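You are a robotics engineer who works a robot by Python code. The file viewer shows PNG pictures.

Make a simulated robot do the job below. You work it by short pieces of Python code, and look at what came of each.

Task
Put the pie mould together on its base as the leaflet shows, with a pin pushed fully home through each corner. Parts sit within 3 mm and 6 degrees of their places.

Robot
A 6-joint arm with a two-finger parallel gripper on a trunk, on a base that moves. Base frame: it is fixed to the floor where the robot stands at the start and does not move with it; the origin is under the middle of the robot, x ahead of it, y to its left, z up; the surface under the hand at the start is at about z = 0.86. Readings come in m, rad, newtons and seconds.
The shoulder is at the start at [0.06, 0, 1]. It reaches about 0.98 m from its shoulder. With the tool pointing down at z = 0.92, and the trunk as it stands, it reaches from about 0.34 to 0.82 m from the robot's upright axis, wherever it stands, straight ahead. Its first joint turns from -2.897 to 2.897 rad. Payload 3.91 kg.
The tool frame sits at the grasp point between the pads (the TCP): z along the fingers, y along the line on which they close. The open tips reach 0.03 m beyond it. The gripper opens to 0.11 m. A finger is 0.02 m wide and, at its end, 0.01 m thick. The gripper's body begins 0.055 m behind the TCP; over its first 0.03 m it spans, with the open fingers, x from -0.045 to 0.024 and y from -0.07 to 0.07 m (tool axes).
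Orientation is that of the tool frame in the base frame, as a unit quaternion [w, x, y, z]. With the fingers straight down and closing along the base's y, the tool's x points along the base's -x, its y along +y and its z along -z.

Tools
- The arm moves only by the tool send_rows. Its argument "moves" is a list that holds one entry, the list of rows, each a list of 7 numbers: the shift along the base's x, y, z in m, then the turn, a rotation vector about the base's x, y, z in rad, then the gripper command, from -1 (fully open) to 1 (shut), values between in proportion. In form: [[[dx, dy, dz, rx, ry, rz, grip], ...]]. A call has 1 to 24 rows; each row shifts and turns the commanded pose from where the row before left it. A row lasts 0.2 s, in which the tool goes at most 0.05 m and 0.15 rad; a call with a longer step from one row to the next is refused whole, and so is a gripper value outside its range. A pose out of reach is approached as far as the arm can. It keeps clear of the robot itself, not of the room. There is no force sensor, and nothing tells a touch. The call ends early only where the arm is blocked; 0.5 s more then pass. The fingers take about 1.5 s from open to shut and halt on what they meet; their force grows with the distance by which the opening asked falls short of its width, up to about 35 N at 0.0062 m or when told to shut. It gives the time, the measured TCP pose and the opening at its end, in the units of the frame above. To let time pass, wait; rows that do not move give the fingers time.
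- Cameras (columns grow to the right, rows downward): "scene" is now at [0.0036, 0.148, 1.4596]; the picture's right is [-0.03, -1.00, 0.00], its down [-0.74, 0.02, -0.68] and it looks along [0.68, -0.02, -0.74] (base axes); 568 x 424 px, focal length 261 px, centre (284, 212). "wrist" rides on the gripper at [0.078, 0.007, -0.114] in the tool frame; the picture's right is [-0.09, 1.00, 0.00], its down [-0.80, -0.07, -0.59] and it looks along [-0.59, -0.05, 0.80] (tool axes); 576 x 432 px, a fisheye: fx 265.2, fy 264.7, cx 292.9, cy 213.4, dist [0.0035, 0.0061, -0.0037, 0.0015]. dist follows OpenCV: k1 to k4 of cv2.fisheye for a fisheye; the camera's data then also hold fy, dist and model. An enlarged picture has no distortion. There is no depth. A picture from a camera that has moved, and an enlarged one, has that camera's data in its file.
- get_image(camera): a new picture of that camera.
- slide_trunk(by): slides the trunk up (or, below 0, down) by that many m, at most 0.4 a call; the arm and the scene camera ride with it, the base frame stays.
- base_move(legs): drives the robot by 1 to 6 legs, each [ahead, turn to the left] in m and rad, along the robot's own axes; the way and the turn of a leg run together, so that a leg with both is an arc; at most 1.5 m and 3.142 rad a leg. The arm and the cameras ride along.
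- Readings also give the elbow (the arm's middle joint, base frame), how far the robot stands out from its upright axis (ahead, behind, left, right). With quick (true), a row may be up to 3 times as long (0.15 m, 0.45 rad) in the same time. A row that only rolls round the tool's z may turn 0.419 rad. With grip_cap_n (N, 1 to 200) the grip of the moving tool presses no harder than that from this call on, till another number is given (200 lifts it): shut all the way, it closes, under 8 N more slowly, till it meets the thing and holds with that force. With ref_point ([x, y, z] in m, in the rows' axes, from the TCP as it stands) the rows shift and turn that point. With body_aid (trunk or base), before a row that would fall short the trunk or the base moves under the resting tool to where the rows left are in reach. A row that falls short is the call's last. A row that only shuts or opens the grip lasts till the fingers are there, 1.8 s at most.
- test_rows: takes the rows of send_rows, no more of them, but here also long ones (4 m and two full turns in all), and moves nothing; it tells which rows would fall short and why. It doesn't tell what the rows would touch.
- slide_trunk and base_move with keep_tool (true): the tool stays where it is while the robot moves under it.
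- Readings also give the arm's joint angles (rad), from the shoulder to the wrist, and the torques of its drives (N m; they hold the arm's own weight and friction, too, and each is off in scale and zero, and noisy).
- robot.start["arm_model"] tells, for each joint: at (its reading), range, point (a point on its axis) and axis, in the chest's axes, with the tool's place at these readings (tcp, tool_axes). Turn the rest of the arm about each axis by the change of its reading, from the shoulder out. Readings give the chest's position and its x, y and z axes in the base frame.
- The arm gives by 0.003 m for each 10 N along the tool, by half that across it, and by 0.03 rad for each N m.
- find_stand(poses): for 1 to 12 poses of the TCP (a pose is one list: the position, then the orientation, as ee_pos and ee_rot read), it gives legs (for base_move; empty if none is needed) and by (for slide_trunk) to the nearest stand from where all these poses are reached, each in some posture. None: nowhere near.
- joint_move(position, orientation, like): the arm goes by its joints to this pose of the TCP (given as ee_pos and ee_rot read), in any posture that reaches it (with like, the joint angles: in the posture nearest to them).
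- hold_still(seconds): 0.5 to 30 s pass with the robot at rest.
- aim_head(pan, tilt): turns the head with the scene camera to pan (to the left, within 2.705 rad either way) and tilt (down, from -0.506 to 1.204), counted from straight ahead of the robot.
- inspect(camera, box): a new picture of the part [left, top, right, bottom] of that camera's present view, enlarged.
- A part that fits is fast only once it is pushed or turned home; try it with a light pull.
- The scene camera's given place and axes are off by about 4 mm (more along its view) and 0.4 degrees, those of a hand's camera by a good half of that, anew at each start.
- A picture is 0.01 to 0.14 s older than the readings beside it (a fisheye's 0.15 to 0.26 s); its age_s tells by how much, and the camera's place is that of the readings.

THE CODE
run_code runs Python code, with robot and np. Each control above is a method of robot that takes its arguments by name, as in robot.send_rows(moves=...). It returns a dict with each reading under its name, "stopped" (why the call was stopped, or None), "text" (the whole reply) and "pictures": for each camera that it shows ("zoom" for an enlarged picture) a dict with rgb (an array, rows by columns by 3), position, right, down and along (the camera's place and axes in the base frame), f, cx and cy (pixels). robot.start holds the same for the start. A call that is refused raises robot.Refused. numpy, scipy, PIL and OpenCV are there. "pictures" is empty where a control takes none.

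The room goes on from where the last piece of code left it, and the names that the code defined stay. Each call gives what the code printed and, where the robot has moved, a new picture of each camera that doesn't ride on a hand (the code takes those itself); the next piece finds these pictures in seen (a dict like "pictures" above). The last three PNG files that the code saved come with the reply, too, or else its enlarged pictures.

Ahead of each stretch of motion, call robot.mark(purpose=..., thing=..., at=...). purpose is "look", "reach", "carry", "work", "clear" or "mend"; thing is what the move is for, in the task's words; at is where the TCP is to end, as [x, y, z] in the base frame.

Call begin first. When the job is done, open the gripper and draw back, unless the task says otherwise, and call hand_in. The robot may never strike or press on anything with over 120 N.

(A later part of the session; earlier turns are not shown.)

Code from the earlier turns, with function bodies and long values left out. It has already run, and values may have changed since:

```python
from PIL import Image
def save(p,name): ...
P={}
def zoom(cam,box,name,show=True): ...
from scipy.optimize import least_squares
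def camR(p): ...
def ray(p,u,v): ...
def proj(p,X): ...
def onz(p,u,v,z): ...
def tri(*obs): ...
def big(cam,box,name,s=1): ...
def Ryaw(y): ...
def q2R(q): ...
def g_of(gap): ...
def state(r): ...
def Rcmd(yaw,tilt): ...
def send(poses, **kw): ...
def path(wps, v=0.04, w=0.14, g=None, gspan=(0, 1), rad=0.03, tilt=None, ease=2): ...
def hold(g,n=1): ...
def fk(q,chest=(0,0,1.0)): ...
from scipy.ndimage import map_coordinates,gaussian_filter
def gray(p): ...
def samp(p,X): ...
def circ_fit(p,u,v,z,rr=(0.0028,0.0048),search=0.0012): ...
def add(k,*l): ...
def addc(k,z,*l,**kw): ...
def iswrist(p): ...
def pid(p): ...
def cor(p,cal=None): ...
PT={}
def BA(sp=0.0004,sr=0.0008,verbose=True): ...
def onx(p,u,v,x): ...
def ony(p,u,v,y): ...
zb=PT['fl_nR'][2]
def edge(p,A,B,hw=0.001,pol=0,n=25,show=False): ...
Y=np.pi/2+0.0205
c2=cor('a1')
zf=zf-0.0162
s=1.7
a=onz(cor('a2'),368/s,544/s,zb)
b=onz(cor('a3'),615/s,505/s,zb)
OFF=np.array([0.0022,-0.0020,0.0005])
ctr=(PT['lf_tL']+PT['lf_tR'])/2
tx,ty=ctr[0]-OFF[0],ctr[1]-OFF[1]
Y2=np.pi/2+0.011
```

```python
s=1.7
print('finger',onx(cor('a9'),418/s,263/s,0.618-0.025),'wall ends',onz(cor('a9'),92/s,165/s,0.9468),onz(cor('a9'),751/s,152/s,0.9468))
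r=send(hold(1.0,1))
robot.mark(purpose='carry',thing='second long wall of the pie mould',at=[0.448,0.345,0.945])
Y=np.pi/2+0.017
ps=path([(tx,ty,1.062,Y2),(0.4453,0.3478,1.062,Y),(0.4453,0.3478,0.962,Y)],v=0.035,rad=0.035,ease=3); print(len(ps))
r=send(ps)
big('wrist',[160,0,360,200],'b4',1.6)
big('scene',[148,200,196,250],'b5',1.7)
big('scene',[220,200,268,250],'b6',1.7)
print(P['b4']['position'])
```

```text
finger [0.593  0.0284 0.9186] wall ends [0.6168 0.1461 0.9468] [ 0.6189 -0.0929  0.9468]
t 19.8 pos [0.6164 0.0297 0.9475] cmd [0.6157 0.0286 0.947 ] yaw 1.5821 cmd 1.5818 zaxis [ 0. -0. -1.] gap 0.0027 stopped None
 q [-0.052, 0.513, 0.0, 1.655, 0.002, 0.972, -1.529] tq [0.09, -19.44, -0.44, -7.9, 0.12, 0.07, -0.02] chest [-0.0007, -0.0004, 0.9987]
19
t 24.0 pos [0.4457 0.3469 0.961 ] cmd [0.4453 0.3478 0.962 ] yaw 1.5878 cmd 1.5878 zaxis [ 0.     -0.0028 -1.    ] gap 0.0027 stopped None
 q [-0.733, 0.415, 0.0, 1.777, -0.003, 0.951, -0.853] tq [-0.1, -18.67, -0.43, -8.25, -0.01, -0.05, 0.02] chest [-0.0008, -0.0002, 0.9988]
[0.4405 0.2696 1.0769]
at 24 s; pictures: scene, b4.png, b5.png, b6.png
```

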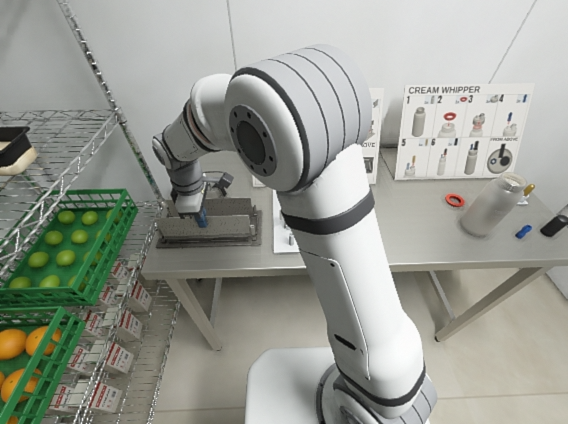

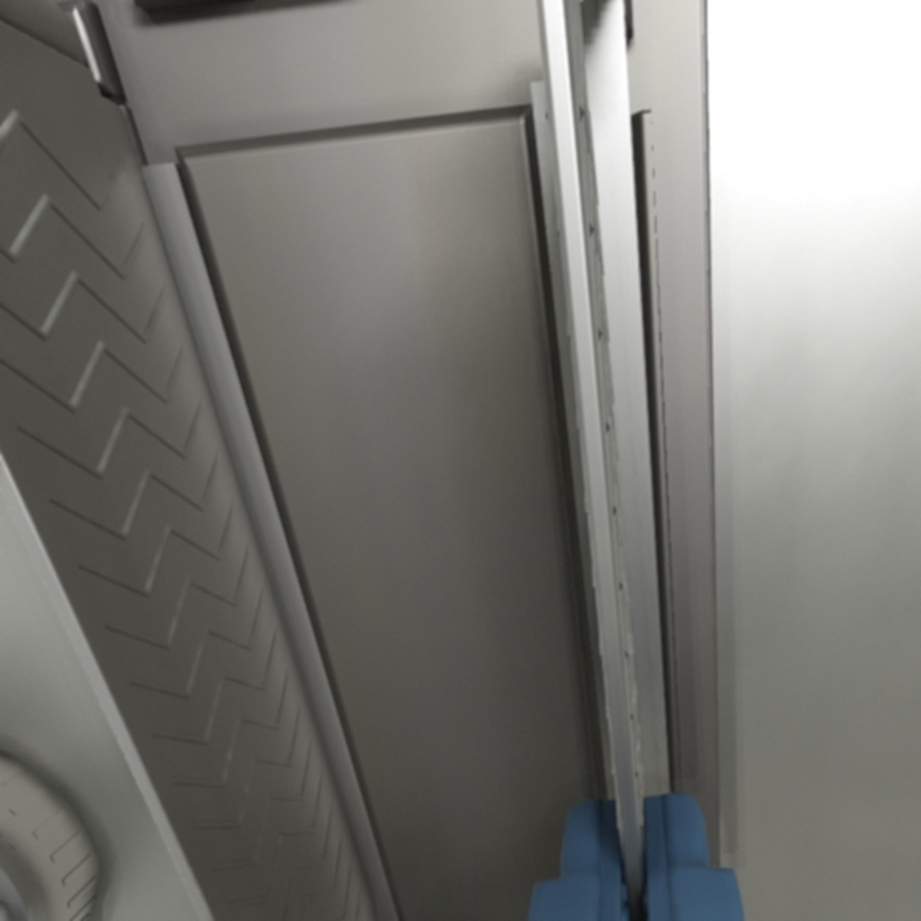

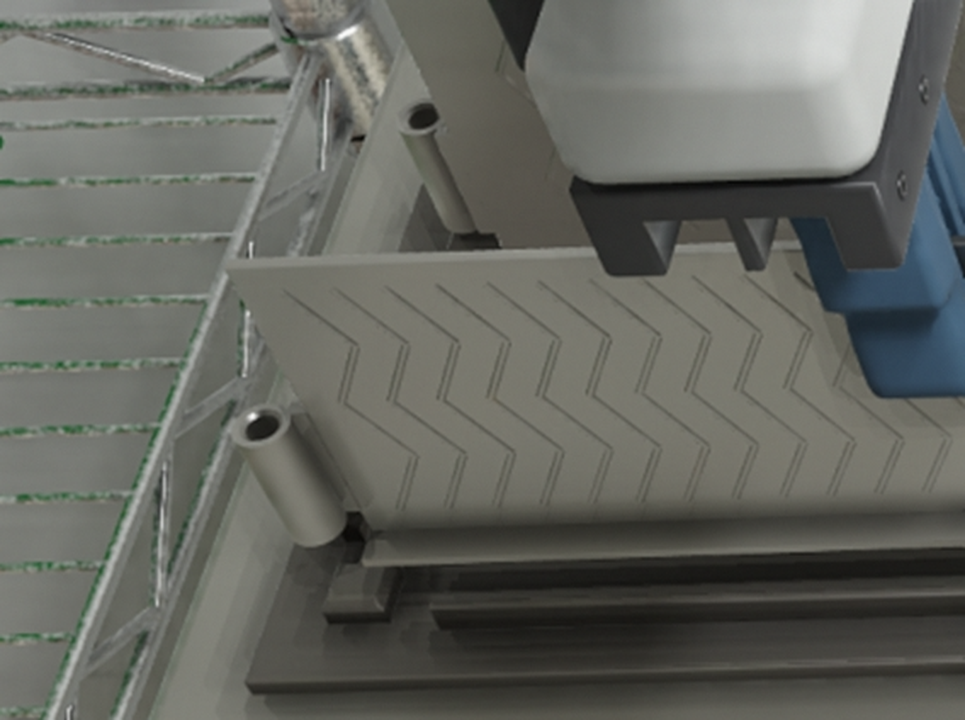

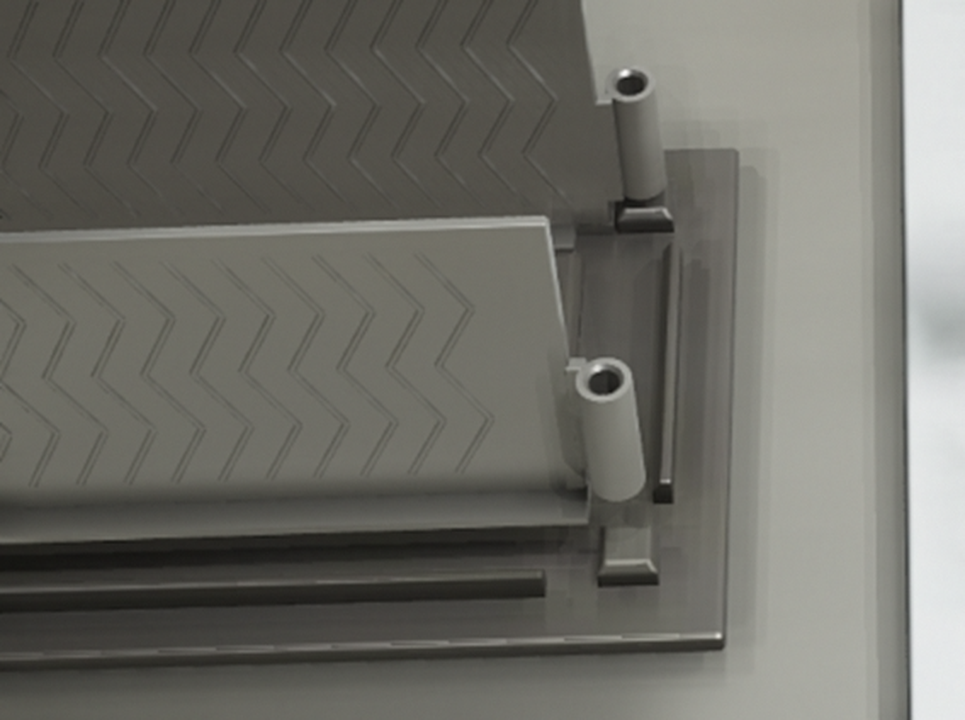

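```python
c2=cor('b4'); s=1.6; zf=0.8764+0.0055
print('corners',onz(c2,177/s,148/s,zb),onz(c2,528/s,105/s,zb+.001),'flange end',onz(c2,531/s,83/s,zf),'far flange end',onz(c2,176/s,163/s,zb+.0015),'rail end',onz(c2,650/s,110/s,0.8713))
print('outer foot',onz(c2,625/s,10/s,zf),onz(c2,668/s,790/s,zf))
edge(c2,[0.4402,0.232,zf],[0.4385,0.35,zf],0.001,1)
edge(c2,[0.4566,0.238,zf],[0.455,0.35,zf],0.001,0)
edge(c2,[0.4598,0.238,zb+.0035],[0.4584,0.35,zb+.0035],0.0012,1)
edge(c2,[0.4375,0.24,0.8713],[0.436,0.35,0.8713],0.0012,0)
s=1.7
for zz in [0.961]:
  a=onz(cor('b5'),224/s,265/s,zz);b=onz(cor('b6'),546/s,220/s,zz);print('top corners',a,b,(a+b)/2,np.linalg.norm(a-b))
a=onz(cor('b5'),362/s,564/s,zf);b=onz(cor('b6'),587/s,523/s,zf);print('foot corners',a,b,(a+b)/2,np.linalg.norm(a-b))
a=onz(cor('b5'),389/s,622/s,zb);b=onz(cor('b6'),598/s,586/s,zb);print('block inner faces',a,b,(a+b)/2,np.linalg.norm(a-b))
```

```text
corners [0.5223 0.2337 0.8654] [0.4568 0.2332 0.8664] flange end [0.4549 0.2335 0.8819] far flange end [0.5227 0.2359 0.8669] rail end [0.4352 0.2362 0.8713]
outer foot [0.4389 0.2266 0.8819] [0.4375 0.3603 0.8819]
[0.4393 0.232  0.8819] [0.4377 0.35   0.8819] yaw(from +y) 0.0142 rms 0.02 n 25
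[0.4566 0.238  0.8819] [0.4554 0.35   0.8819] yaw(from +y) 0.0102 rms 0.02 n 19
[0.4591 0.238  0.8689] [0.4582 0.35   0.8689] yaw(from +y) 0.0085 rms 0.18 n 21
[0.4384 0.24   0.8713] [0.4368 0.35   0.8713] yaw(from +y) 0.0144 rms 0.01 n 23
top corners [0.4439 0.4644 0.961 ] [0.449  0.2266 0.961 ] [0.4465 0.3455 0.961 ] 0.237834108414568
foot corners [0.4378 0.4649 0.8819] [0.4418 0.2258 0.8819] [0.4398 0.3453 0.8819] 0.2390761979330715
block inner faces [0.4361 0.4647 0.8654] [0.439  0.225  0.8654] [0.4376 0.3448 0.8654] 0.23976073867031306
at 24 s; pictures: none, as the robot has not moved
```

```python
r=send(path([(0.4467,0.3483,0.956,Y),(0.4467,0.3483,0.9438,Y)],v=0.005))
big('wrist',[160,0,360,200],'b7',1.6)
big('scene',[148,200,196,250],'b8',1.7)
big('scene',[220,200,268,250],'b9',1.7)
print(P['b7']['position'])
```

```text
t 25.4 pos [0.4482 0.3469 0.944 ] cmd [0.4467 0.3483 0.9438] yaw 1.5906 cmd 1.5878 zaxis [-0.0014  0.0014 -1.    ] gap 0.0027 stopped None
 q [-0.731, 0.44, 0.0, 1.789, 0.002, 0.913, -0.857] tq [-0.02, -17.43, -0.83, -7.8, -0.28, -0.01, 0.11] chest [-0.0009, -0.0005, 0.9988]
[0.443  0.2701 1.0602]
at 25 s; pictures: scene, b7.png, b8.png, b9.png
```

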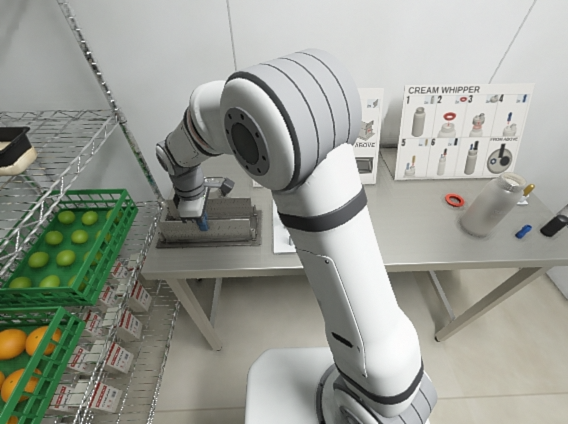

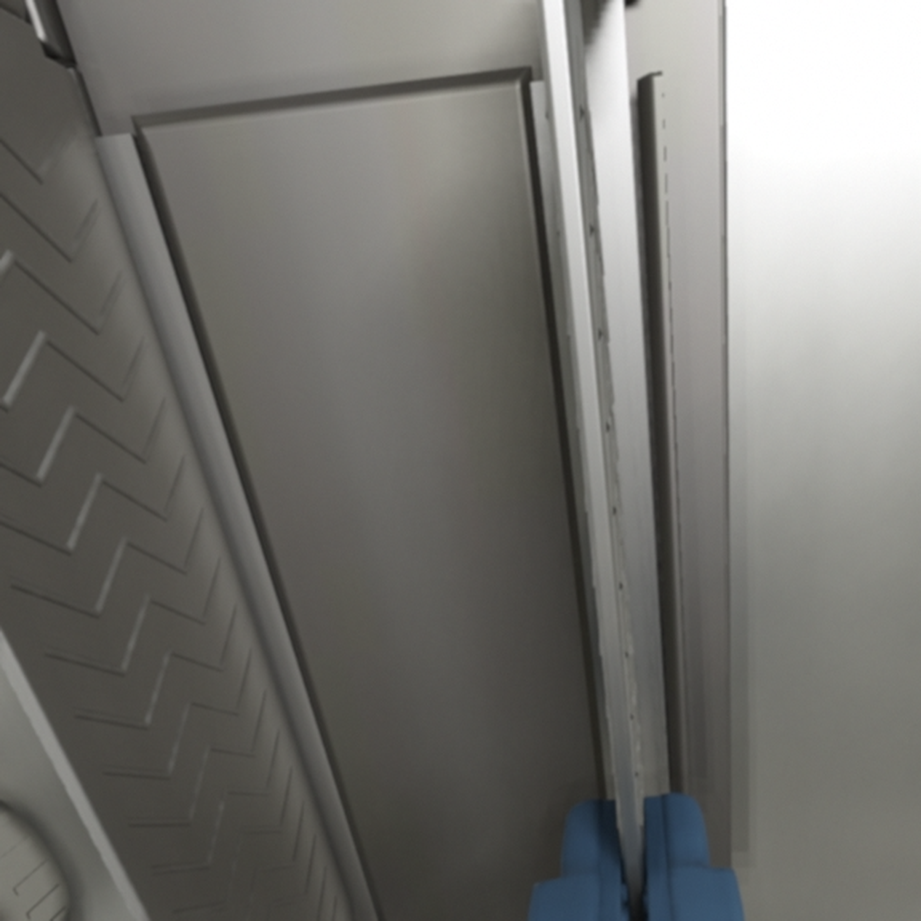

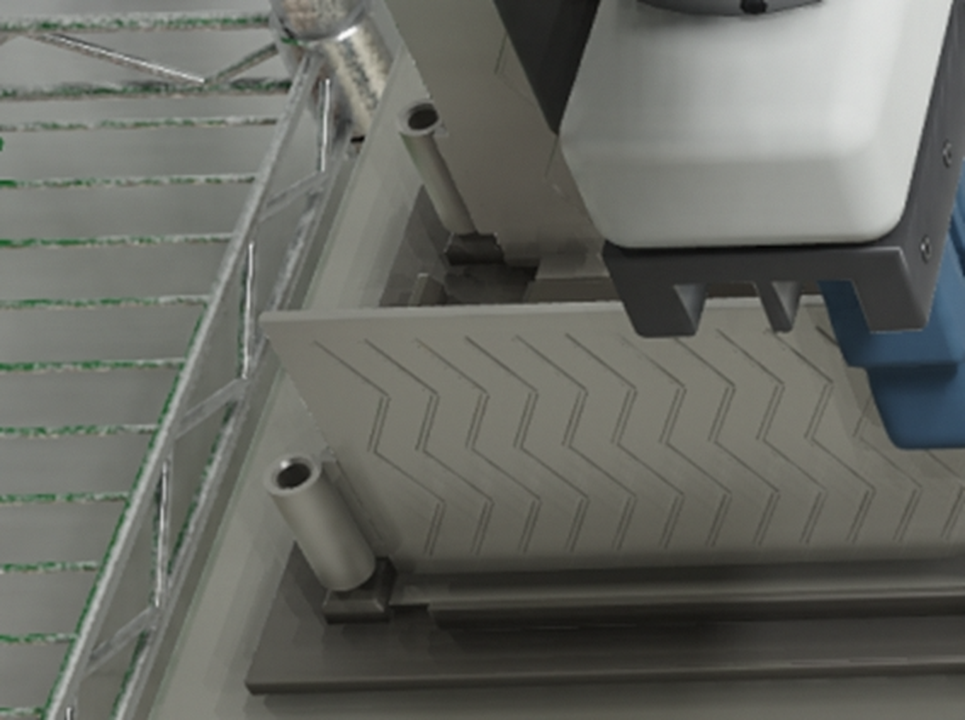

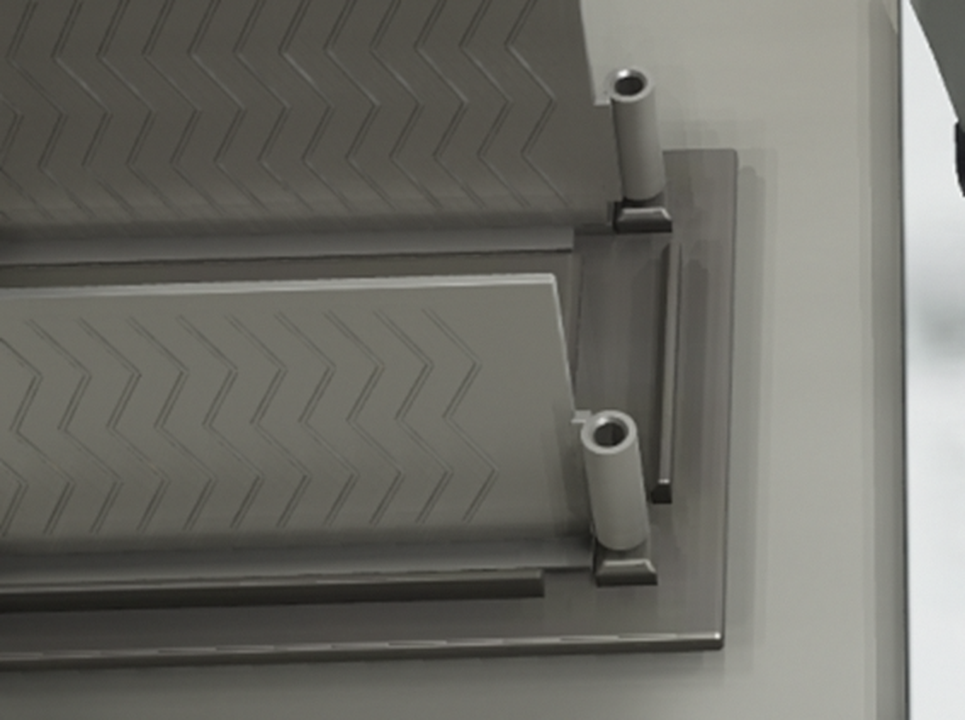

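```python
s=1.7
a=onz(cor('b9'),609/s,431/s,0.9055);b=onz(cor('b9'),630/s,83/s,0.9055);c=onz(cor('b8'),292/s,473/s,0.9055);d=onz(cor('b8'),420/s,118/s,0.9055)
print(a,b,c,d,np.linalg.norm(a-b),np.linalg.norm(c-d),np.linalg.norm(a-c),np.linalg.norm(b-d))
print(PT['shA_L'],PT['shA_R'],PT['shA_tL'],PT['shB_L'],PT['shB_R'],PT['shB_tL'],PT['shB_tR'])
robot.mark(purpose='clear',thing='second long wall of the pie mould',at=[0.447,0.348,1.0])
r=send(hold(g_of(0.028),1))
robot.mark(purpose='reach',thing='short wall of the pie mould',at=[0.4865,0.0956,0.947])
tx,ty=0.4847,0.0960; Y2=np.pi/2+0.009
r=send(path([(0.4467,0.3483,1.03,Y),(tx,ty,1.03,Y2),(tx,ty,0.947,Y2)],v=0.04,rad=0.035,ease=3))
big('wrist',[200,0,400,240],'c1',1.6)
big('scene',[268,185,328,245],'c2',1.7)
big('scene',[150,190,270,256],'c3',1.7)
print(P['c1']['position'])
```

```text
[0.4453 0.2195 0.9055] [0.5363 0.2201 0.9055] [0.4413 0.4707 0.9055] [0.5323 0.4718 0.9055] 0.0910392805686543 0.09100729749513882 0.2512049307503371 0.25178061068413154
[0.4816 0.1416 0.9408] [0.4821 0.0494 0.9408] [0.4862 0.1347 0.9467] [0.4828 0.0013 0.941 ] [ 0.484  -0.0912  0.9408] [ 0.4874 -0.0056  0.9468] [ 0.4881 -0.0838  0.9467]
t 26.2 pos [0.4484 0.3471 0.9438] cmd [0.4467 0.3483 0.9438] yaw 1.5878 cmd 1.5878 zaxis [ 0. -0. -1.] gap 0.0278 stopped None
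 q [-0.731, 0.44, 0.0, 1.789, 0.002, 0.913, -0.857] tq [-0.01, -17.97, -0.47, -7.43, 0.06, 0.03, 0.04] chest [-0.0008, -0.0003, 0.9987]
t 29.2 pos [0.485  0.0957 0.9483] cmd [0.4847 0.096  0.947 ] yaw 1.5807 cmd 1.5798 zaxis [ 0.0014 -0.0042 -1.    ] gap 0.0278 stopped None
 q [-0.222, 0.257, 0.0, 2.059, -0.003, 0.827, -1.356] tq [0.53, -14.51, -0.6, -7.06, -0.01, -0.05, -0.04] chest [-0.0009, -0.0004, 0.9988]
[0.4796 0.018  1.0648]
at 29 s; pictures: scene, c1.png, c2.png, c3.png
```

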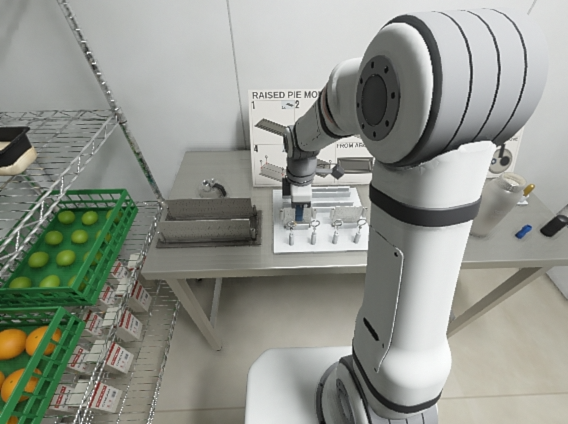

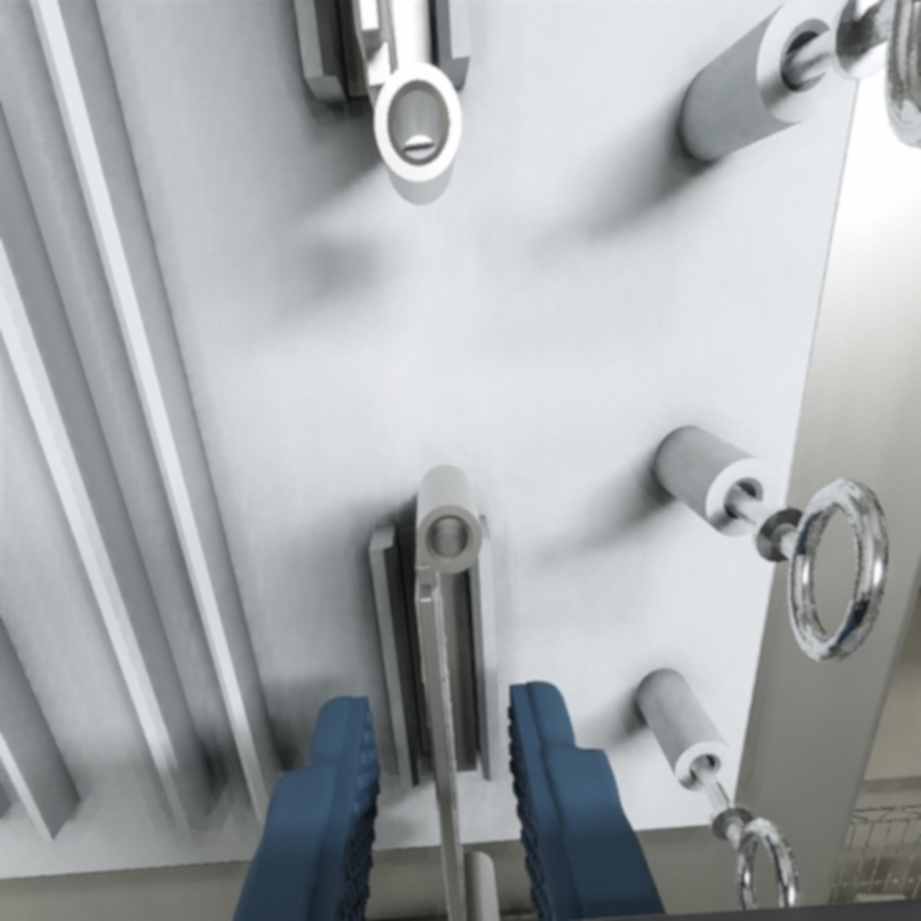

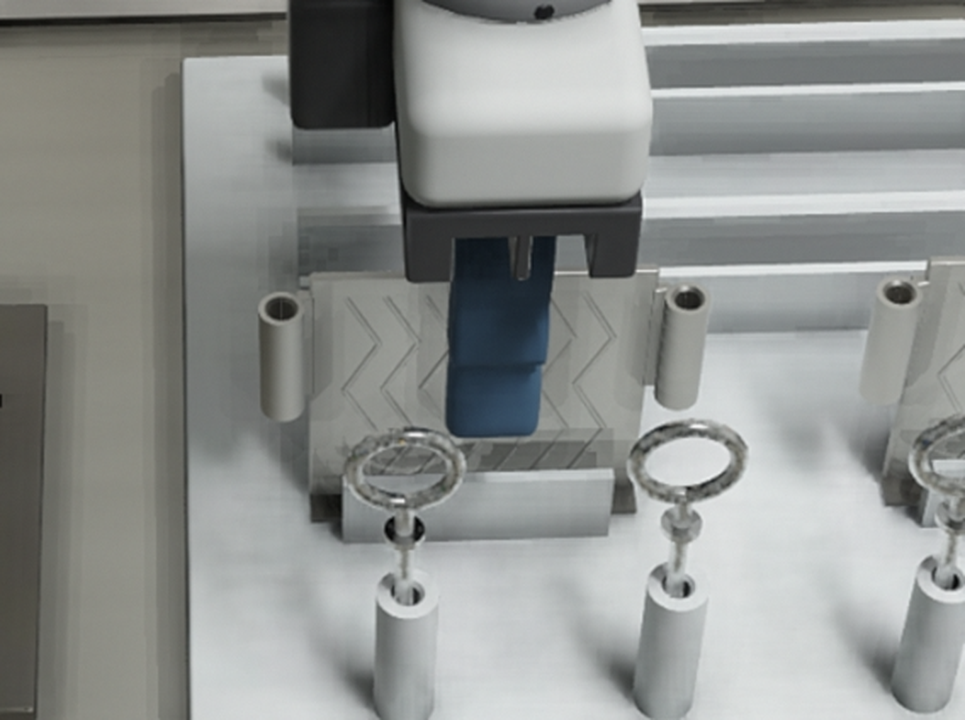

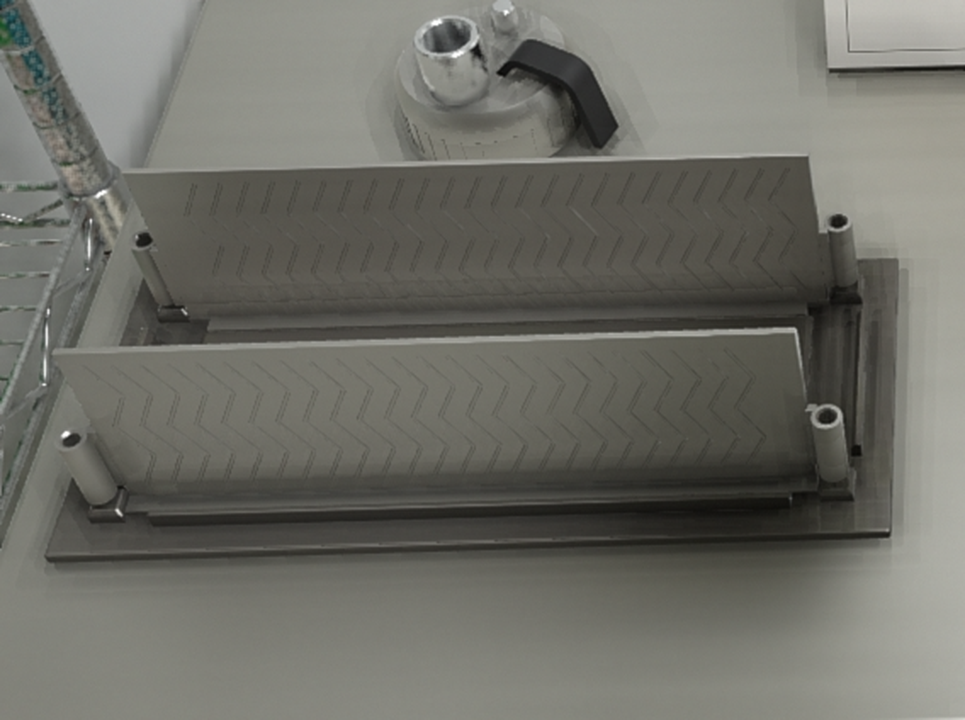

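```python
s=1.7
print('finger',onx(cor('c2'),491/s,436/s,0.4865-0.024),'wall ends',onz(cor('c2'),312/s,274/s,0.9468),onz(cor('c2'),659/s,270/s,0.9468))
w=robot.get_image(camera='wrist'); P['c0']=w['pictures']['wrist']
def up(n,name,k=2,box=None):
    im=Image.fromarray(np.asarray(P[n]['rgb']).astype(np.uint8))
    if box: im=im.crop(box)
    im.resize((im.width*k,im.height*k),Image.LANCZOS).save(name)
up('z0','u1.png'); up('w0','u2.png',4,(376,0,576,400)); big('scene',[0,80,200,300],'u3',1.7)
```

```text
finger [0.4625 0.0945 0.9178] wall ends [0.4867 0.1347 0.9468] [0.4862 0.0563 0.9468]
at 29 s; pictures: u1.png, u2.png, u3.png
```

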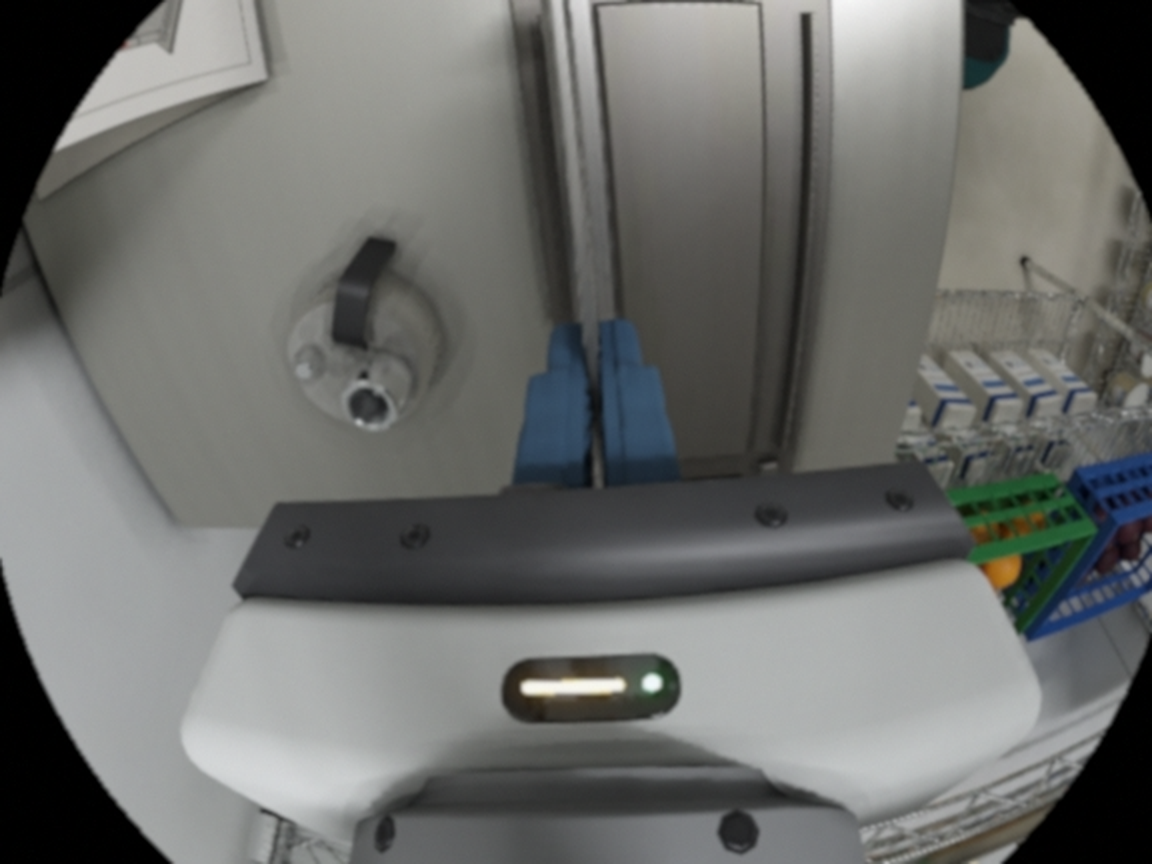

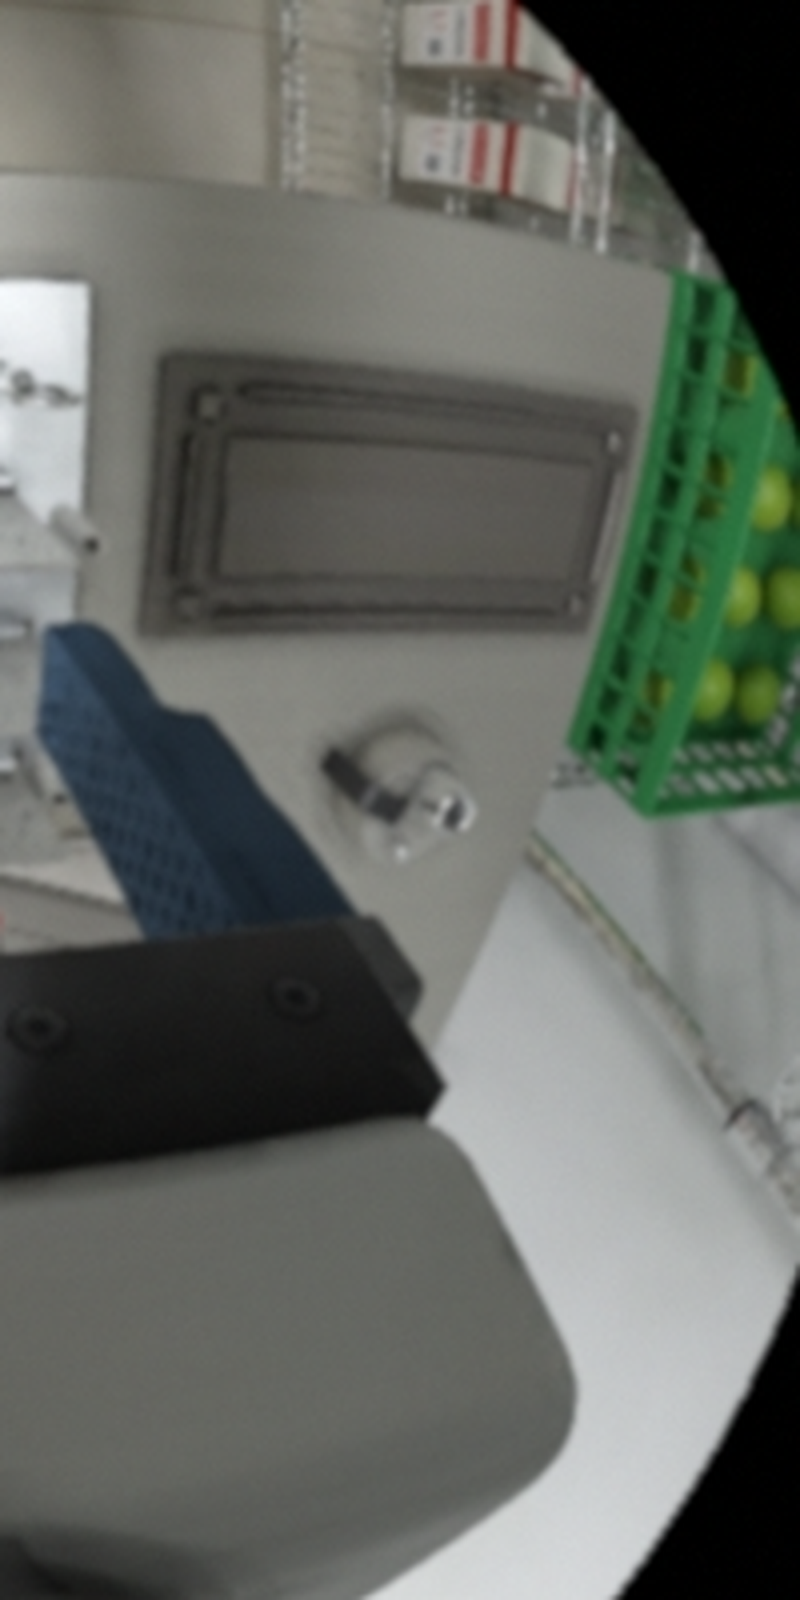

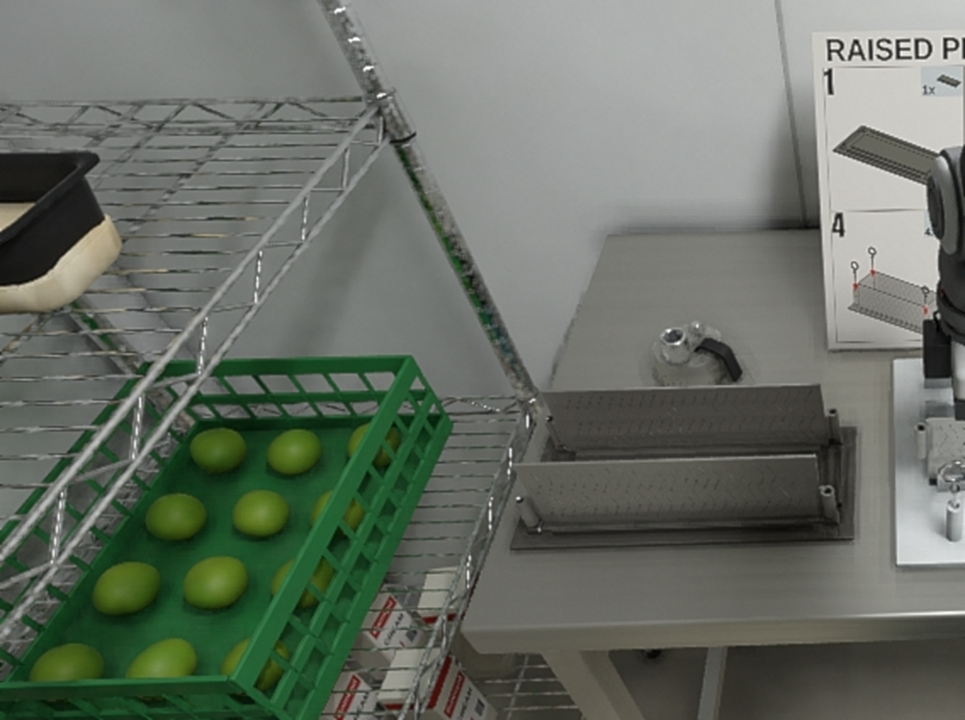

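```python
X,e=tri((cor('u3'),404/1.7,137/1.7),(cor('w0'),376+742/4,1115/4)); print(X,e)
print(onz(cor('u3'),0,560/1.7,X[2]+.03),onz(cor('u3'),370/1.7,110/1.7,X[2]+.03))
s=1.6
addc('shA_R',0.94,('c1',450,538,s)); addc('shB_L',0.94,('c1',418,120,s)); add('h2',('c1',737,496,s)); add('h1',('c1',702,764,s)); add('ring2',('c1',838,569,s))
```

```text
[0.7879 0.638  1.0415] [1.3, 1.3]
[0.2749 0.6424 1.0715] [0.7803 0.653  1.0715]
shA_R c1 [281.2 336.2] [280.3328 335.5229   0.0034   6.641 ]
shB_L c1 [261.2  75. ] [261.7024  77.7073   0.0038  11.5892]
at 29 s; pictures: none, as the robot has not moved
```

```python
r=send(hold(1.0,1))
robot.mark(purpose='carry',thing='short wall of the pie mould',at=[0.488,0.4666,0.945])
Y=0.0135
ps=path([(tx,ty,1.06,Y2),(0.4851,0.4712,1.06,Y),(0.4851,0.4712,0.997,Y)],v=0.038,rad=0.035,ease=3); print(len(ps))
r=send(ps)
big('wrist',[200,20,400,240],'d1',1.6)
big('scene',[135,165,205,245],'d2',1.7)
print(P['d1']['position'])
```

```text
t 30.2 pos [0.4852 0.0956 0.9481] cmd [0.4847 0.096  0.947 ] yaw 1.5807 cmd 1.5798 zaxis [ 0.0014 -0.0042 -1.    ] gap 0.0023 stopped None
 q [-0.222, 0.258, 0.0, 2.059, -0.003, 0.827, -1.356] tq [-0.09, -13.94, -0.69, -6.94, 0.03, 0.05, 0.03] chest [-0.0008, -0.0004, 0.9987]
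18
t 34.3 pos [0.4843 0.4701 0.9965] cmd [0.4851 0.4712 0.997 ] yaw 0.0160 cmd 0.0135 zaxis [-0.006 -0.004 -1.   ] gap 0.0023 stopped None
 q [-0.838, 0.658, 0.0, 1.262, 0.0, 1.225, 0.822] tq [-0.37, -23.1, -0.42, -8.26, 0.04, -0.01, -0.05] chest [-0.0008, -0.0003, 0.9988]
[0.4077 0.4781 1.1128]
at 34 s; pictures: scene, d1.png, d2.png
```

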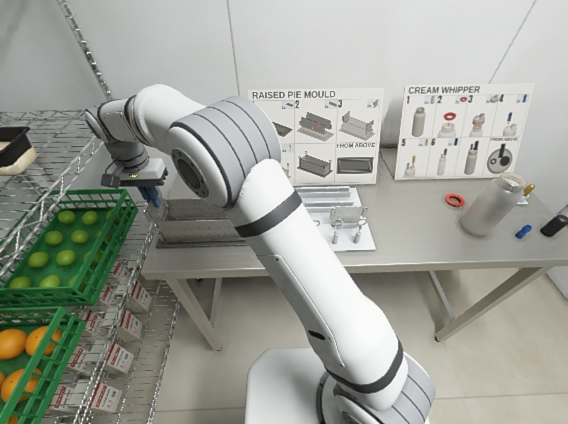

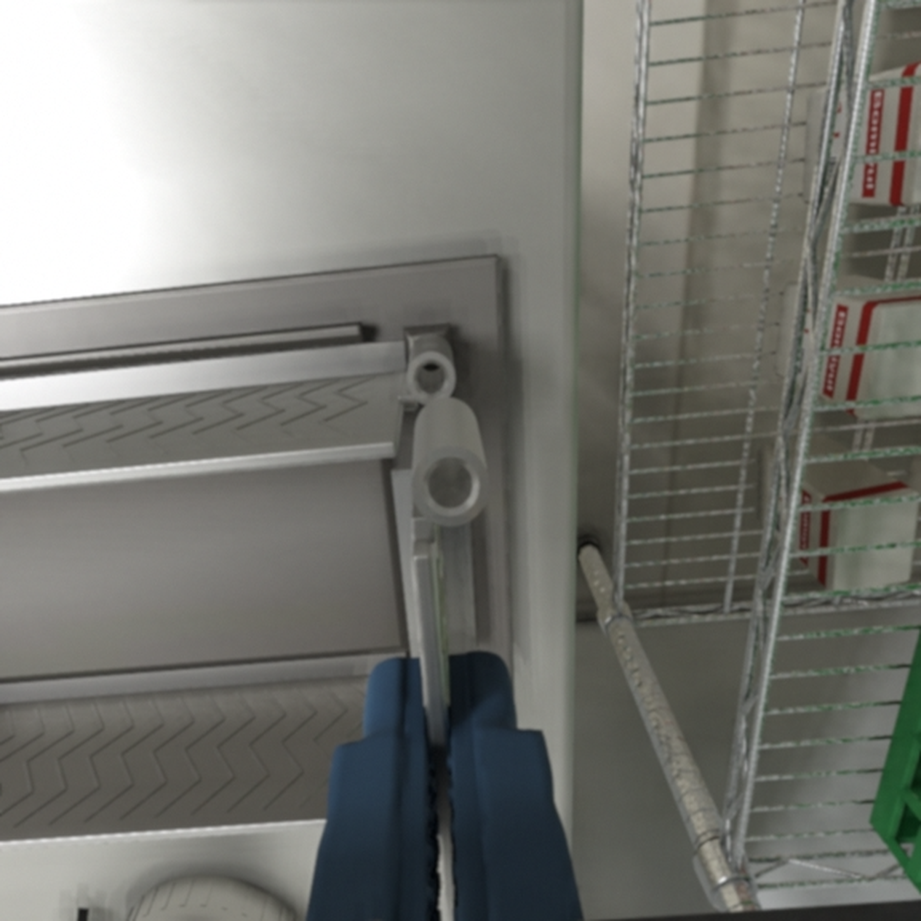

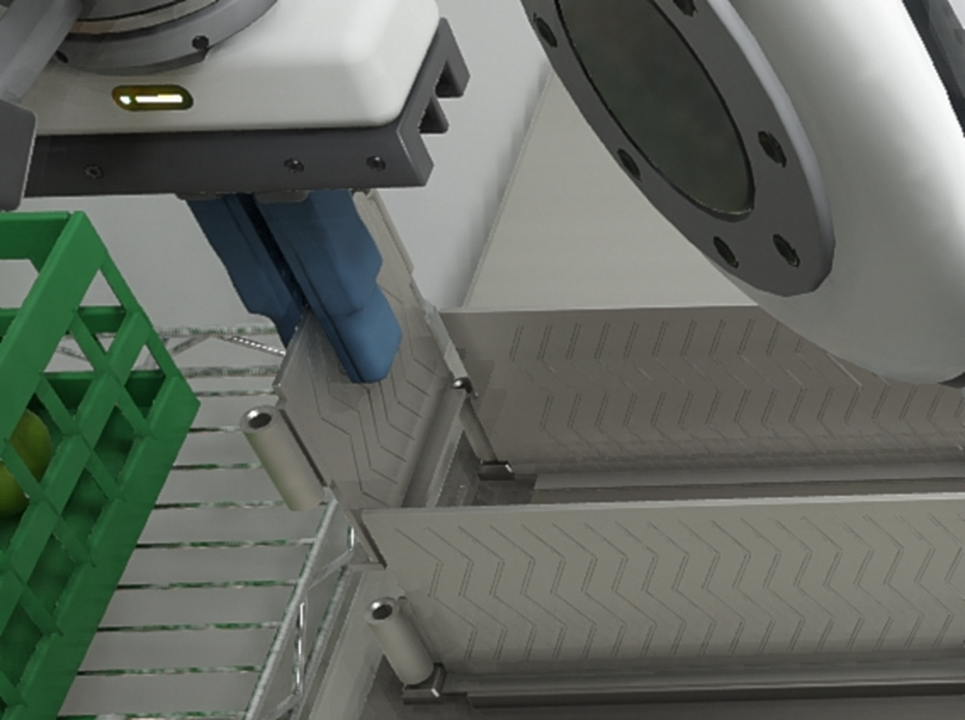

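```python
big('wrist',[262,78,332,148],'d3',1.6)
big('scene',[145,180,185,245],'d4',1.7)
big('scene',[290,95,382,145],'d5',1.7)
```

```text
at 34 s; pictures: d3.png, d4.png, d5.png
```

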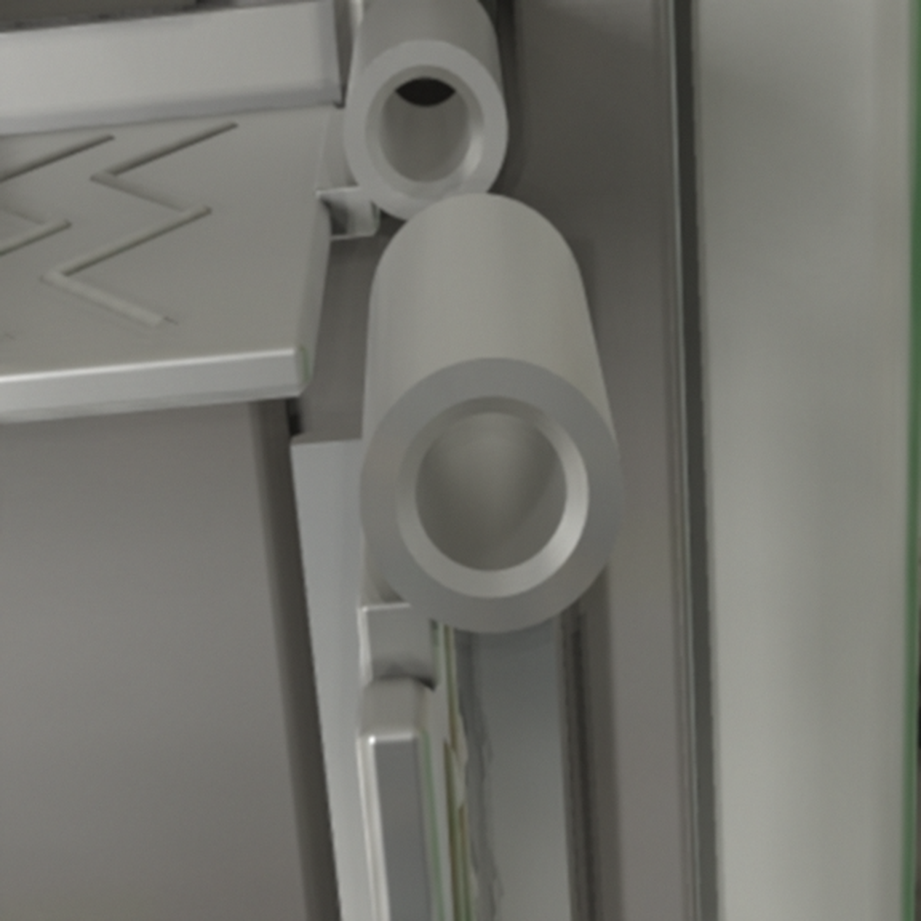

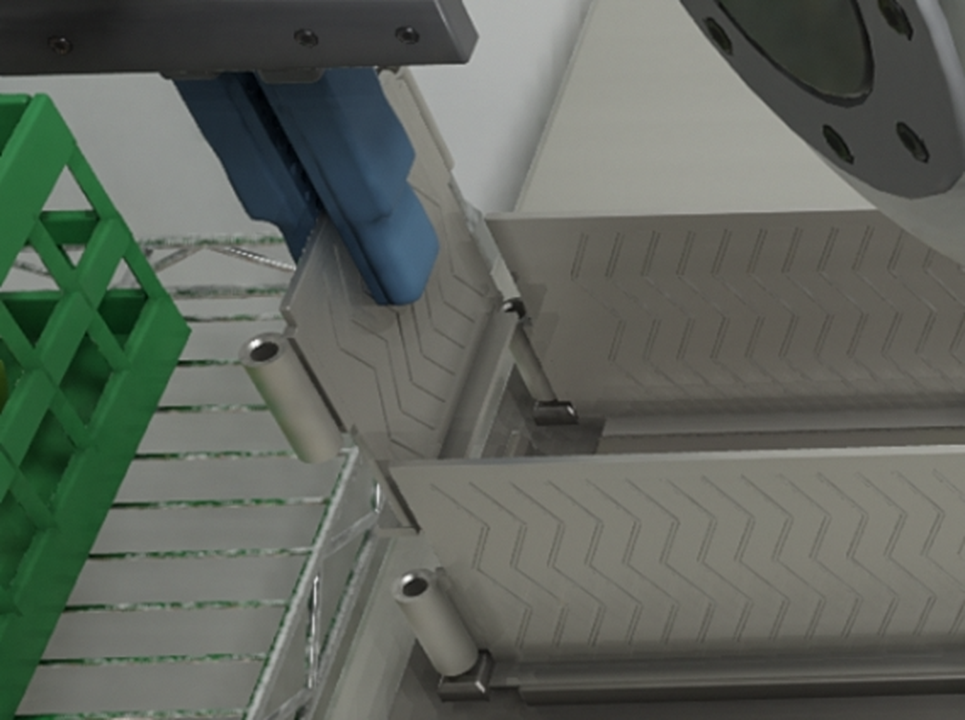

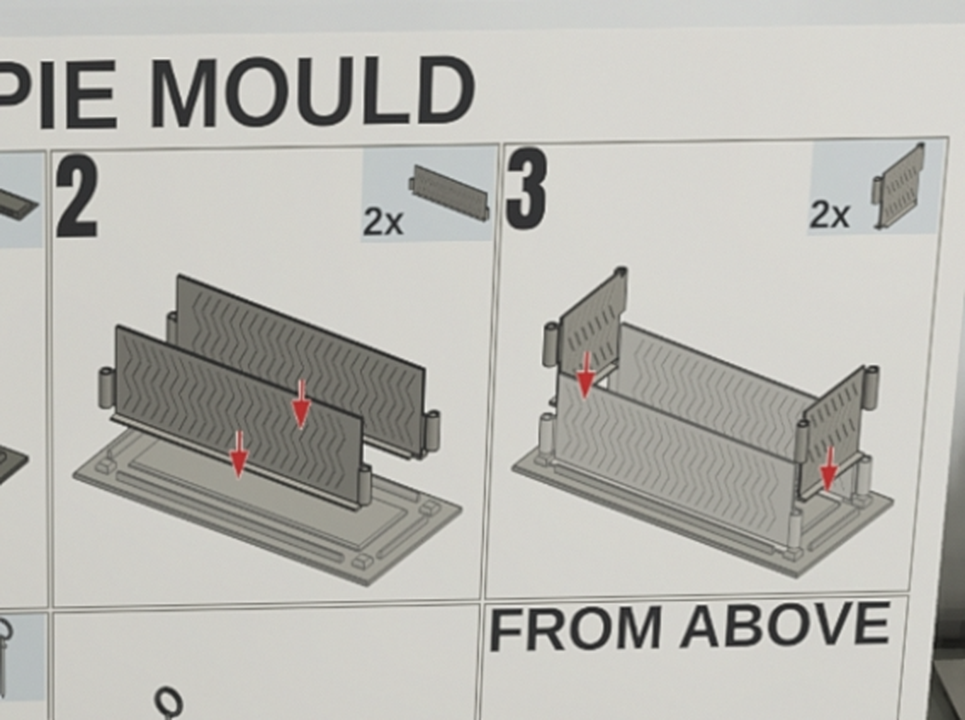

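```python
def circ_pts(p,pts,z,s=1.6):
    X=np.array([onz(p,u/s,v/s,z) for u,v in pts])[:,:2]
    A=np.c_[2*X,np.ones(len(X))];k=np.linalg.lstsq(A,(X**2).sum(1),rcond=None)[0]
    return np.r_[k[:2],z],np.sqrt(k[2]+k[0]**2+k[1]**2)
def rim(p,c,r0,hw=0.0004,arc=(0,360),pol=0):
    # fit a horizontal circle's edge near centre c
    c=np.array(c,float)
    for it in range(3):
        X=[];o=np.arange(-hw,hw,0.00002)
        for t in np.radians(np.linspace(arc[0],arc[1],60)):
            e=np.array([np.cos(t),np.sin(t),0]);pr=np.mean([samp(p,c+(r0+o)[:,None]*np.array([np.cos(t+d),np.sin(t+d),0])) for d in(-.04,0,.04)],0)
            g=np.gradient(gaussian_filter(pr,2.5));g=abs(g) if pol==0 else g*pol
            X.append(c+e*(r0+o[np.argmax(g)]))
        X=np.array(X)[:,:2]
        f=lambda k:(np.linalg.norm(X-k[:2],axis=1)-k[2])*1e3
        k=least_squares(f,np.r_[c[:2],r0],loss='cauchy',f_scale=0.06,x_scale=1e-3).x
        c[:2]=k[:2];r0=k[2]
    return c,round(r0*1e3,2),round(float(np.median(abs(f(k)))),3)
c=cor('d3');s=1.6; print(c['position'])
zu=0.9408+0.050-0.001
U=rim(c,onz(c,491/s,495/s,zu),0.0055);print('upper',U)
Lw=rim(c,onz(c,426/s,131/s,0.905),0.0055);print('lower',Lw)
print('upper bottom',rim(c,np.r_[U[0][:2],zu-0.032],0.0055,0.0008,arc=(120,240)))
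print('long top corner',onz(c,302/s,372/s,0.945),'long tab',onz(c,375/s,232/s,0.905),onz(c,331/s,237/s,0.905))
print('short top corner',onz(c,394/s,738/s,zu+0.006),'tab',onz(c,364/s,607/s,zu),'inner foot corner',onz(c,294/s,445/s,zu-0.073))
s=1.7
print('tri upper',tri((cor('d3'),491/1.6,495/1.6),(cor('d4'),263/s,349/s)))
print('tri lower',tri((cor('d3'),426/1.6,131/1.6),(cor('d4'),414/s,585/s)))
c=cor('d1');s=1.6
print('far wall top',onz(c,0,838/s,0.945),onz(c,320/s,817/s,0.945),'near wall top',onz(c,0,484/s,0.945),onz(c,390/s,450/s,0.945))
edge(c,[0.4460,0.4675,zu+0.006],[0.475,0.4679,zu+0.006],0.002,0)
```

```text
[0.4088 0.4764 1.1128]
upper (array([0.4414, 0.4765, 0.9898]), np.float64(5.33), 0.004)
lower (array([0.4413, 0.4737, 0.905 ]), np.float64(5.22), 0.018)
upper bottom (array([0.4411, 0.4763, 0.9578]), np.float64(5.29), 0.001)
long top corner [0.446  0.4668 0.945 ] long tab [0.4468 0.47   0.905 ] [0.4469 0.4672 0.905 ]
short top corner [0.4487 0.472  0.9958] tab [0.4453 0.471  0.9898] inner foot corner [0.4565 0.4642 0.9168]
tri upper (array([0.4421, 0.476 , 0.9883]), [0.7, 0.7])
tri lower (array([0.4423, 0.4728, 0.9033]), [1.2, 1.2])
far wall top [0.5272 0.362  0.945 ] [0.5266 0.4408 0.945 ] near wall top [0.4464 0.3927 0.945 ] [0.446  0.4659 0.945 ]
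[0.446  0.4697 0.9958] [0.475  0.4673 0.9958] yaw(from +y) -1.6551 rms 0.57 n 25
at 34 s; pictures: none, as the robot has not moved
```

```python
r=send(path([(0.4849,0.4690,0.992,Y),(0.4849,0.4690,0.981,Y)],v=0.007))
big('wrist',[262,70,332,140],'d6',1.6)
big('scene',[145,185,190,245],'d7',1.7)
print(P['d6']['position'])
```

```text
t 35.3 pos [0.485  0.4674 0.9813] cmd [0.4849 0.469  0.981 ] yaw 0.0160 cmd 0.0135 zaxis [-0.006 -0.004 -1.   ] gap 0.0023 stopped None
 q [-0.834, 0.667, 0.0, 1.295, 0.0, 1.185, 0.819] tq [0.31, -23.09, -0.76, -7.94, 0.09, -0.04, -0.04] chest [-0.0007, -0.0003, 0.9987]
[0.4076 0.4742 1.0959]
at 35 s; pictures: scene, d6.png, d7.png
```

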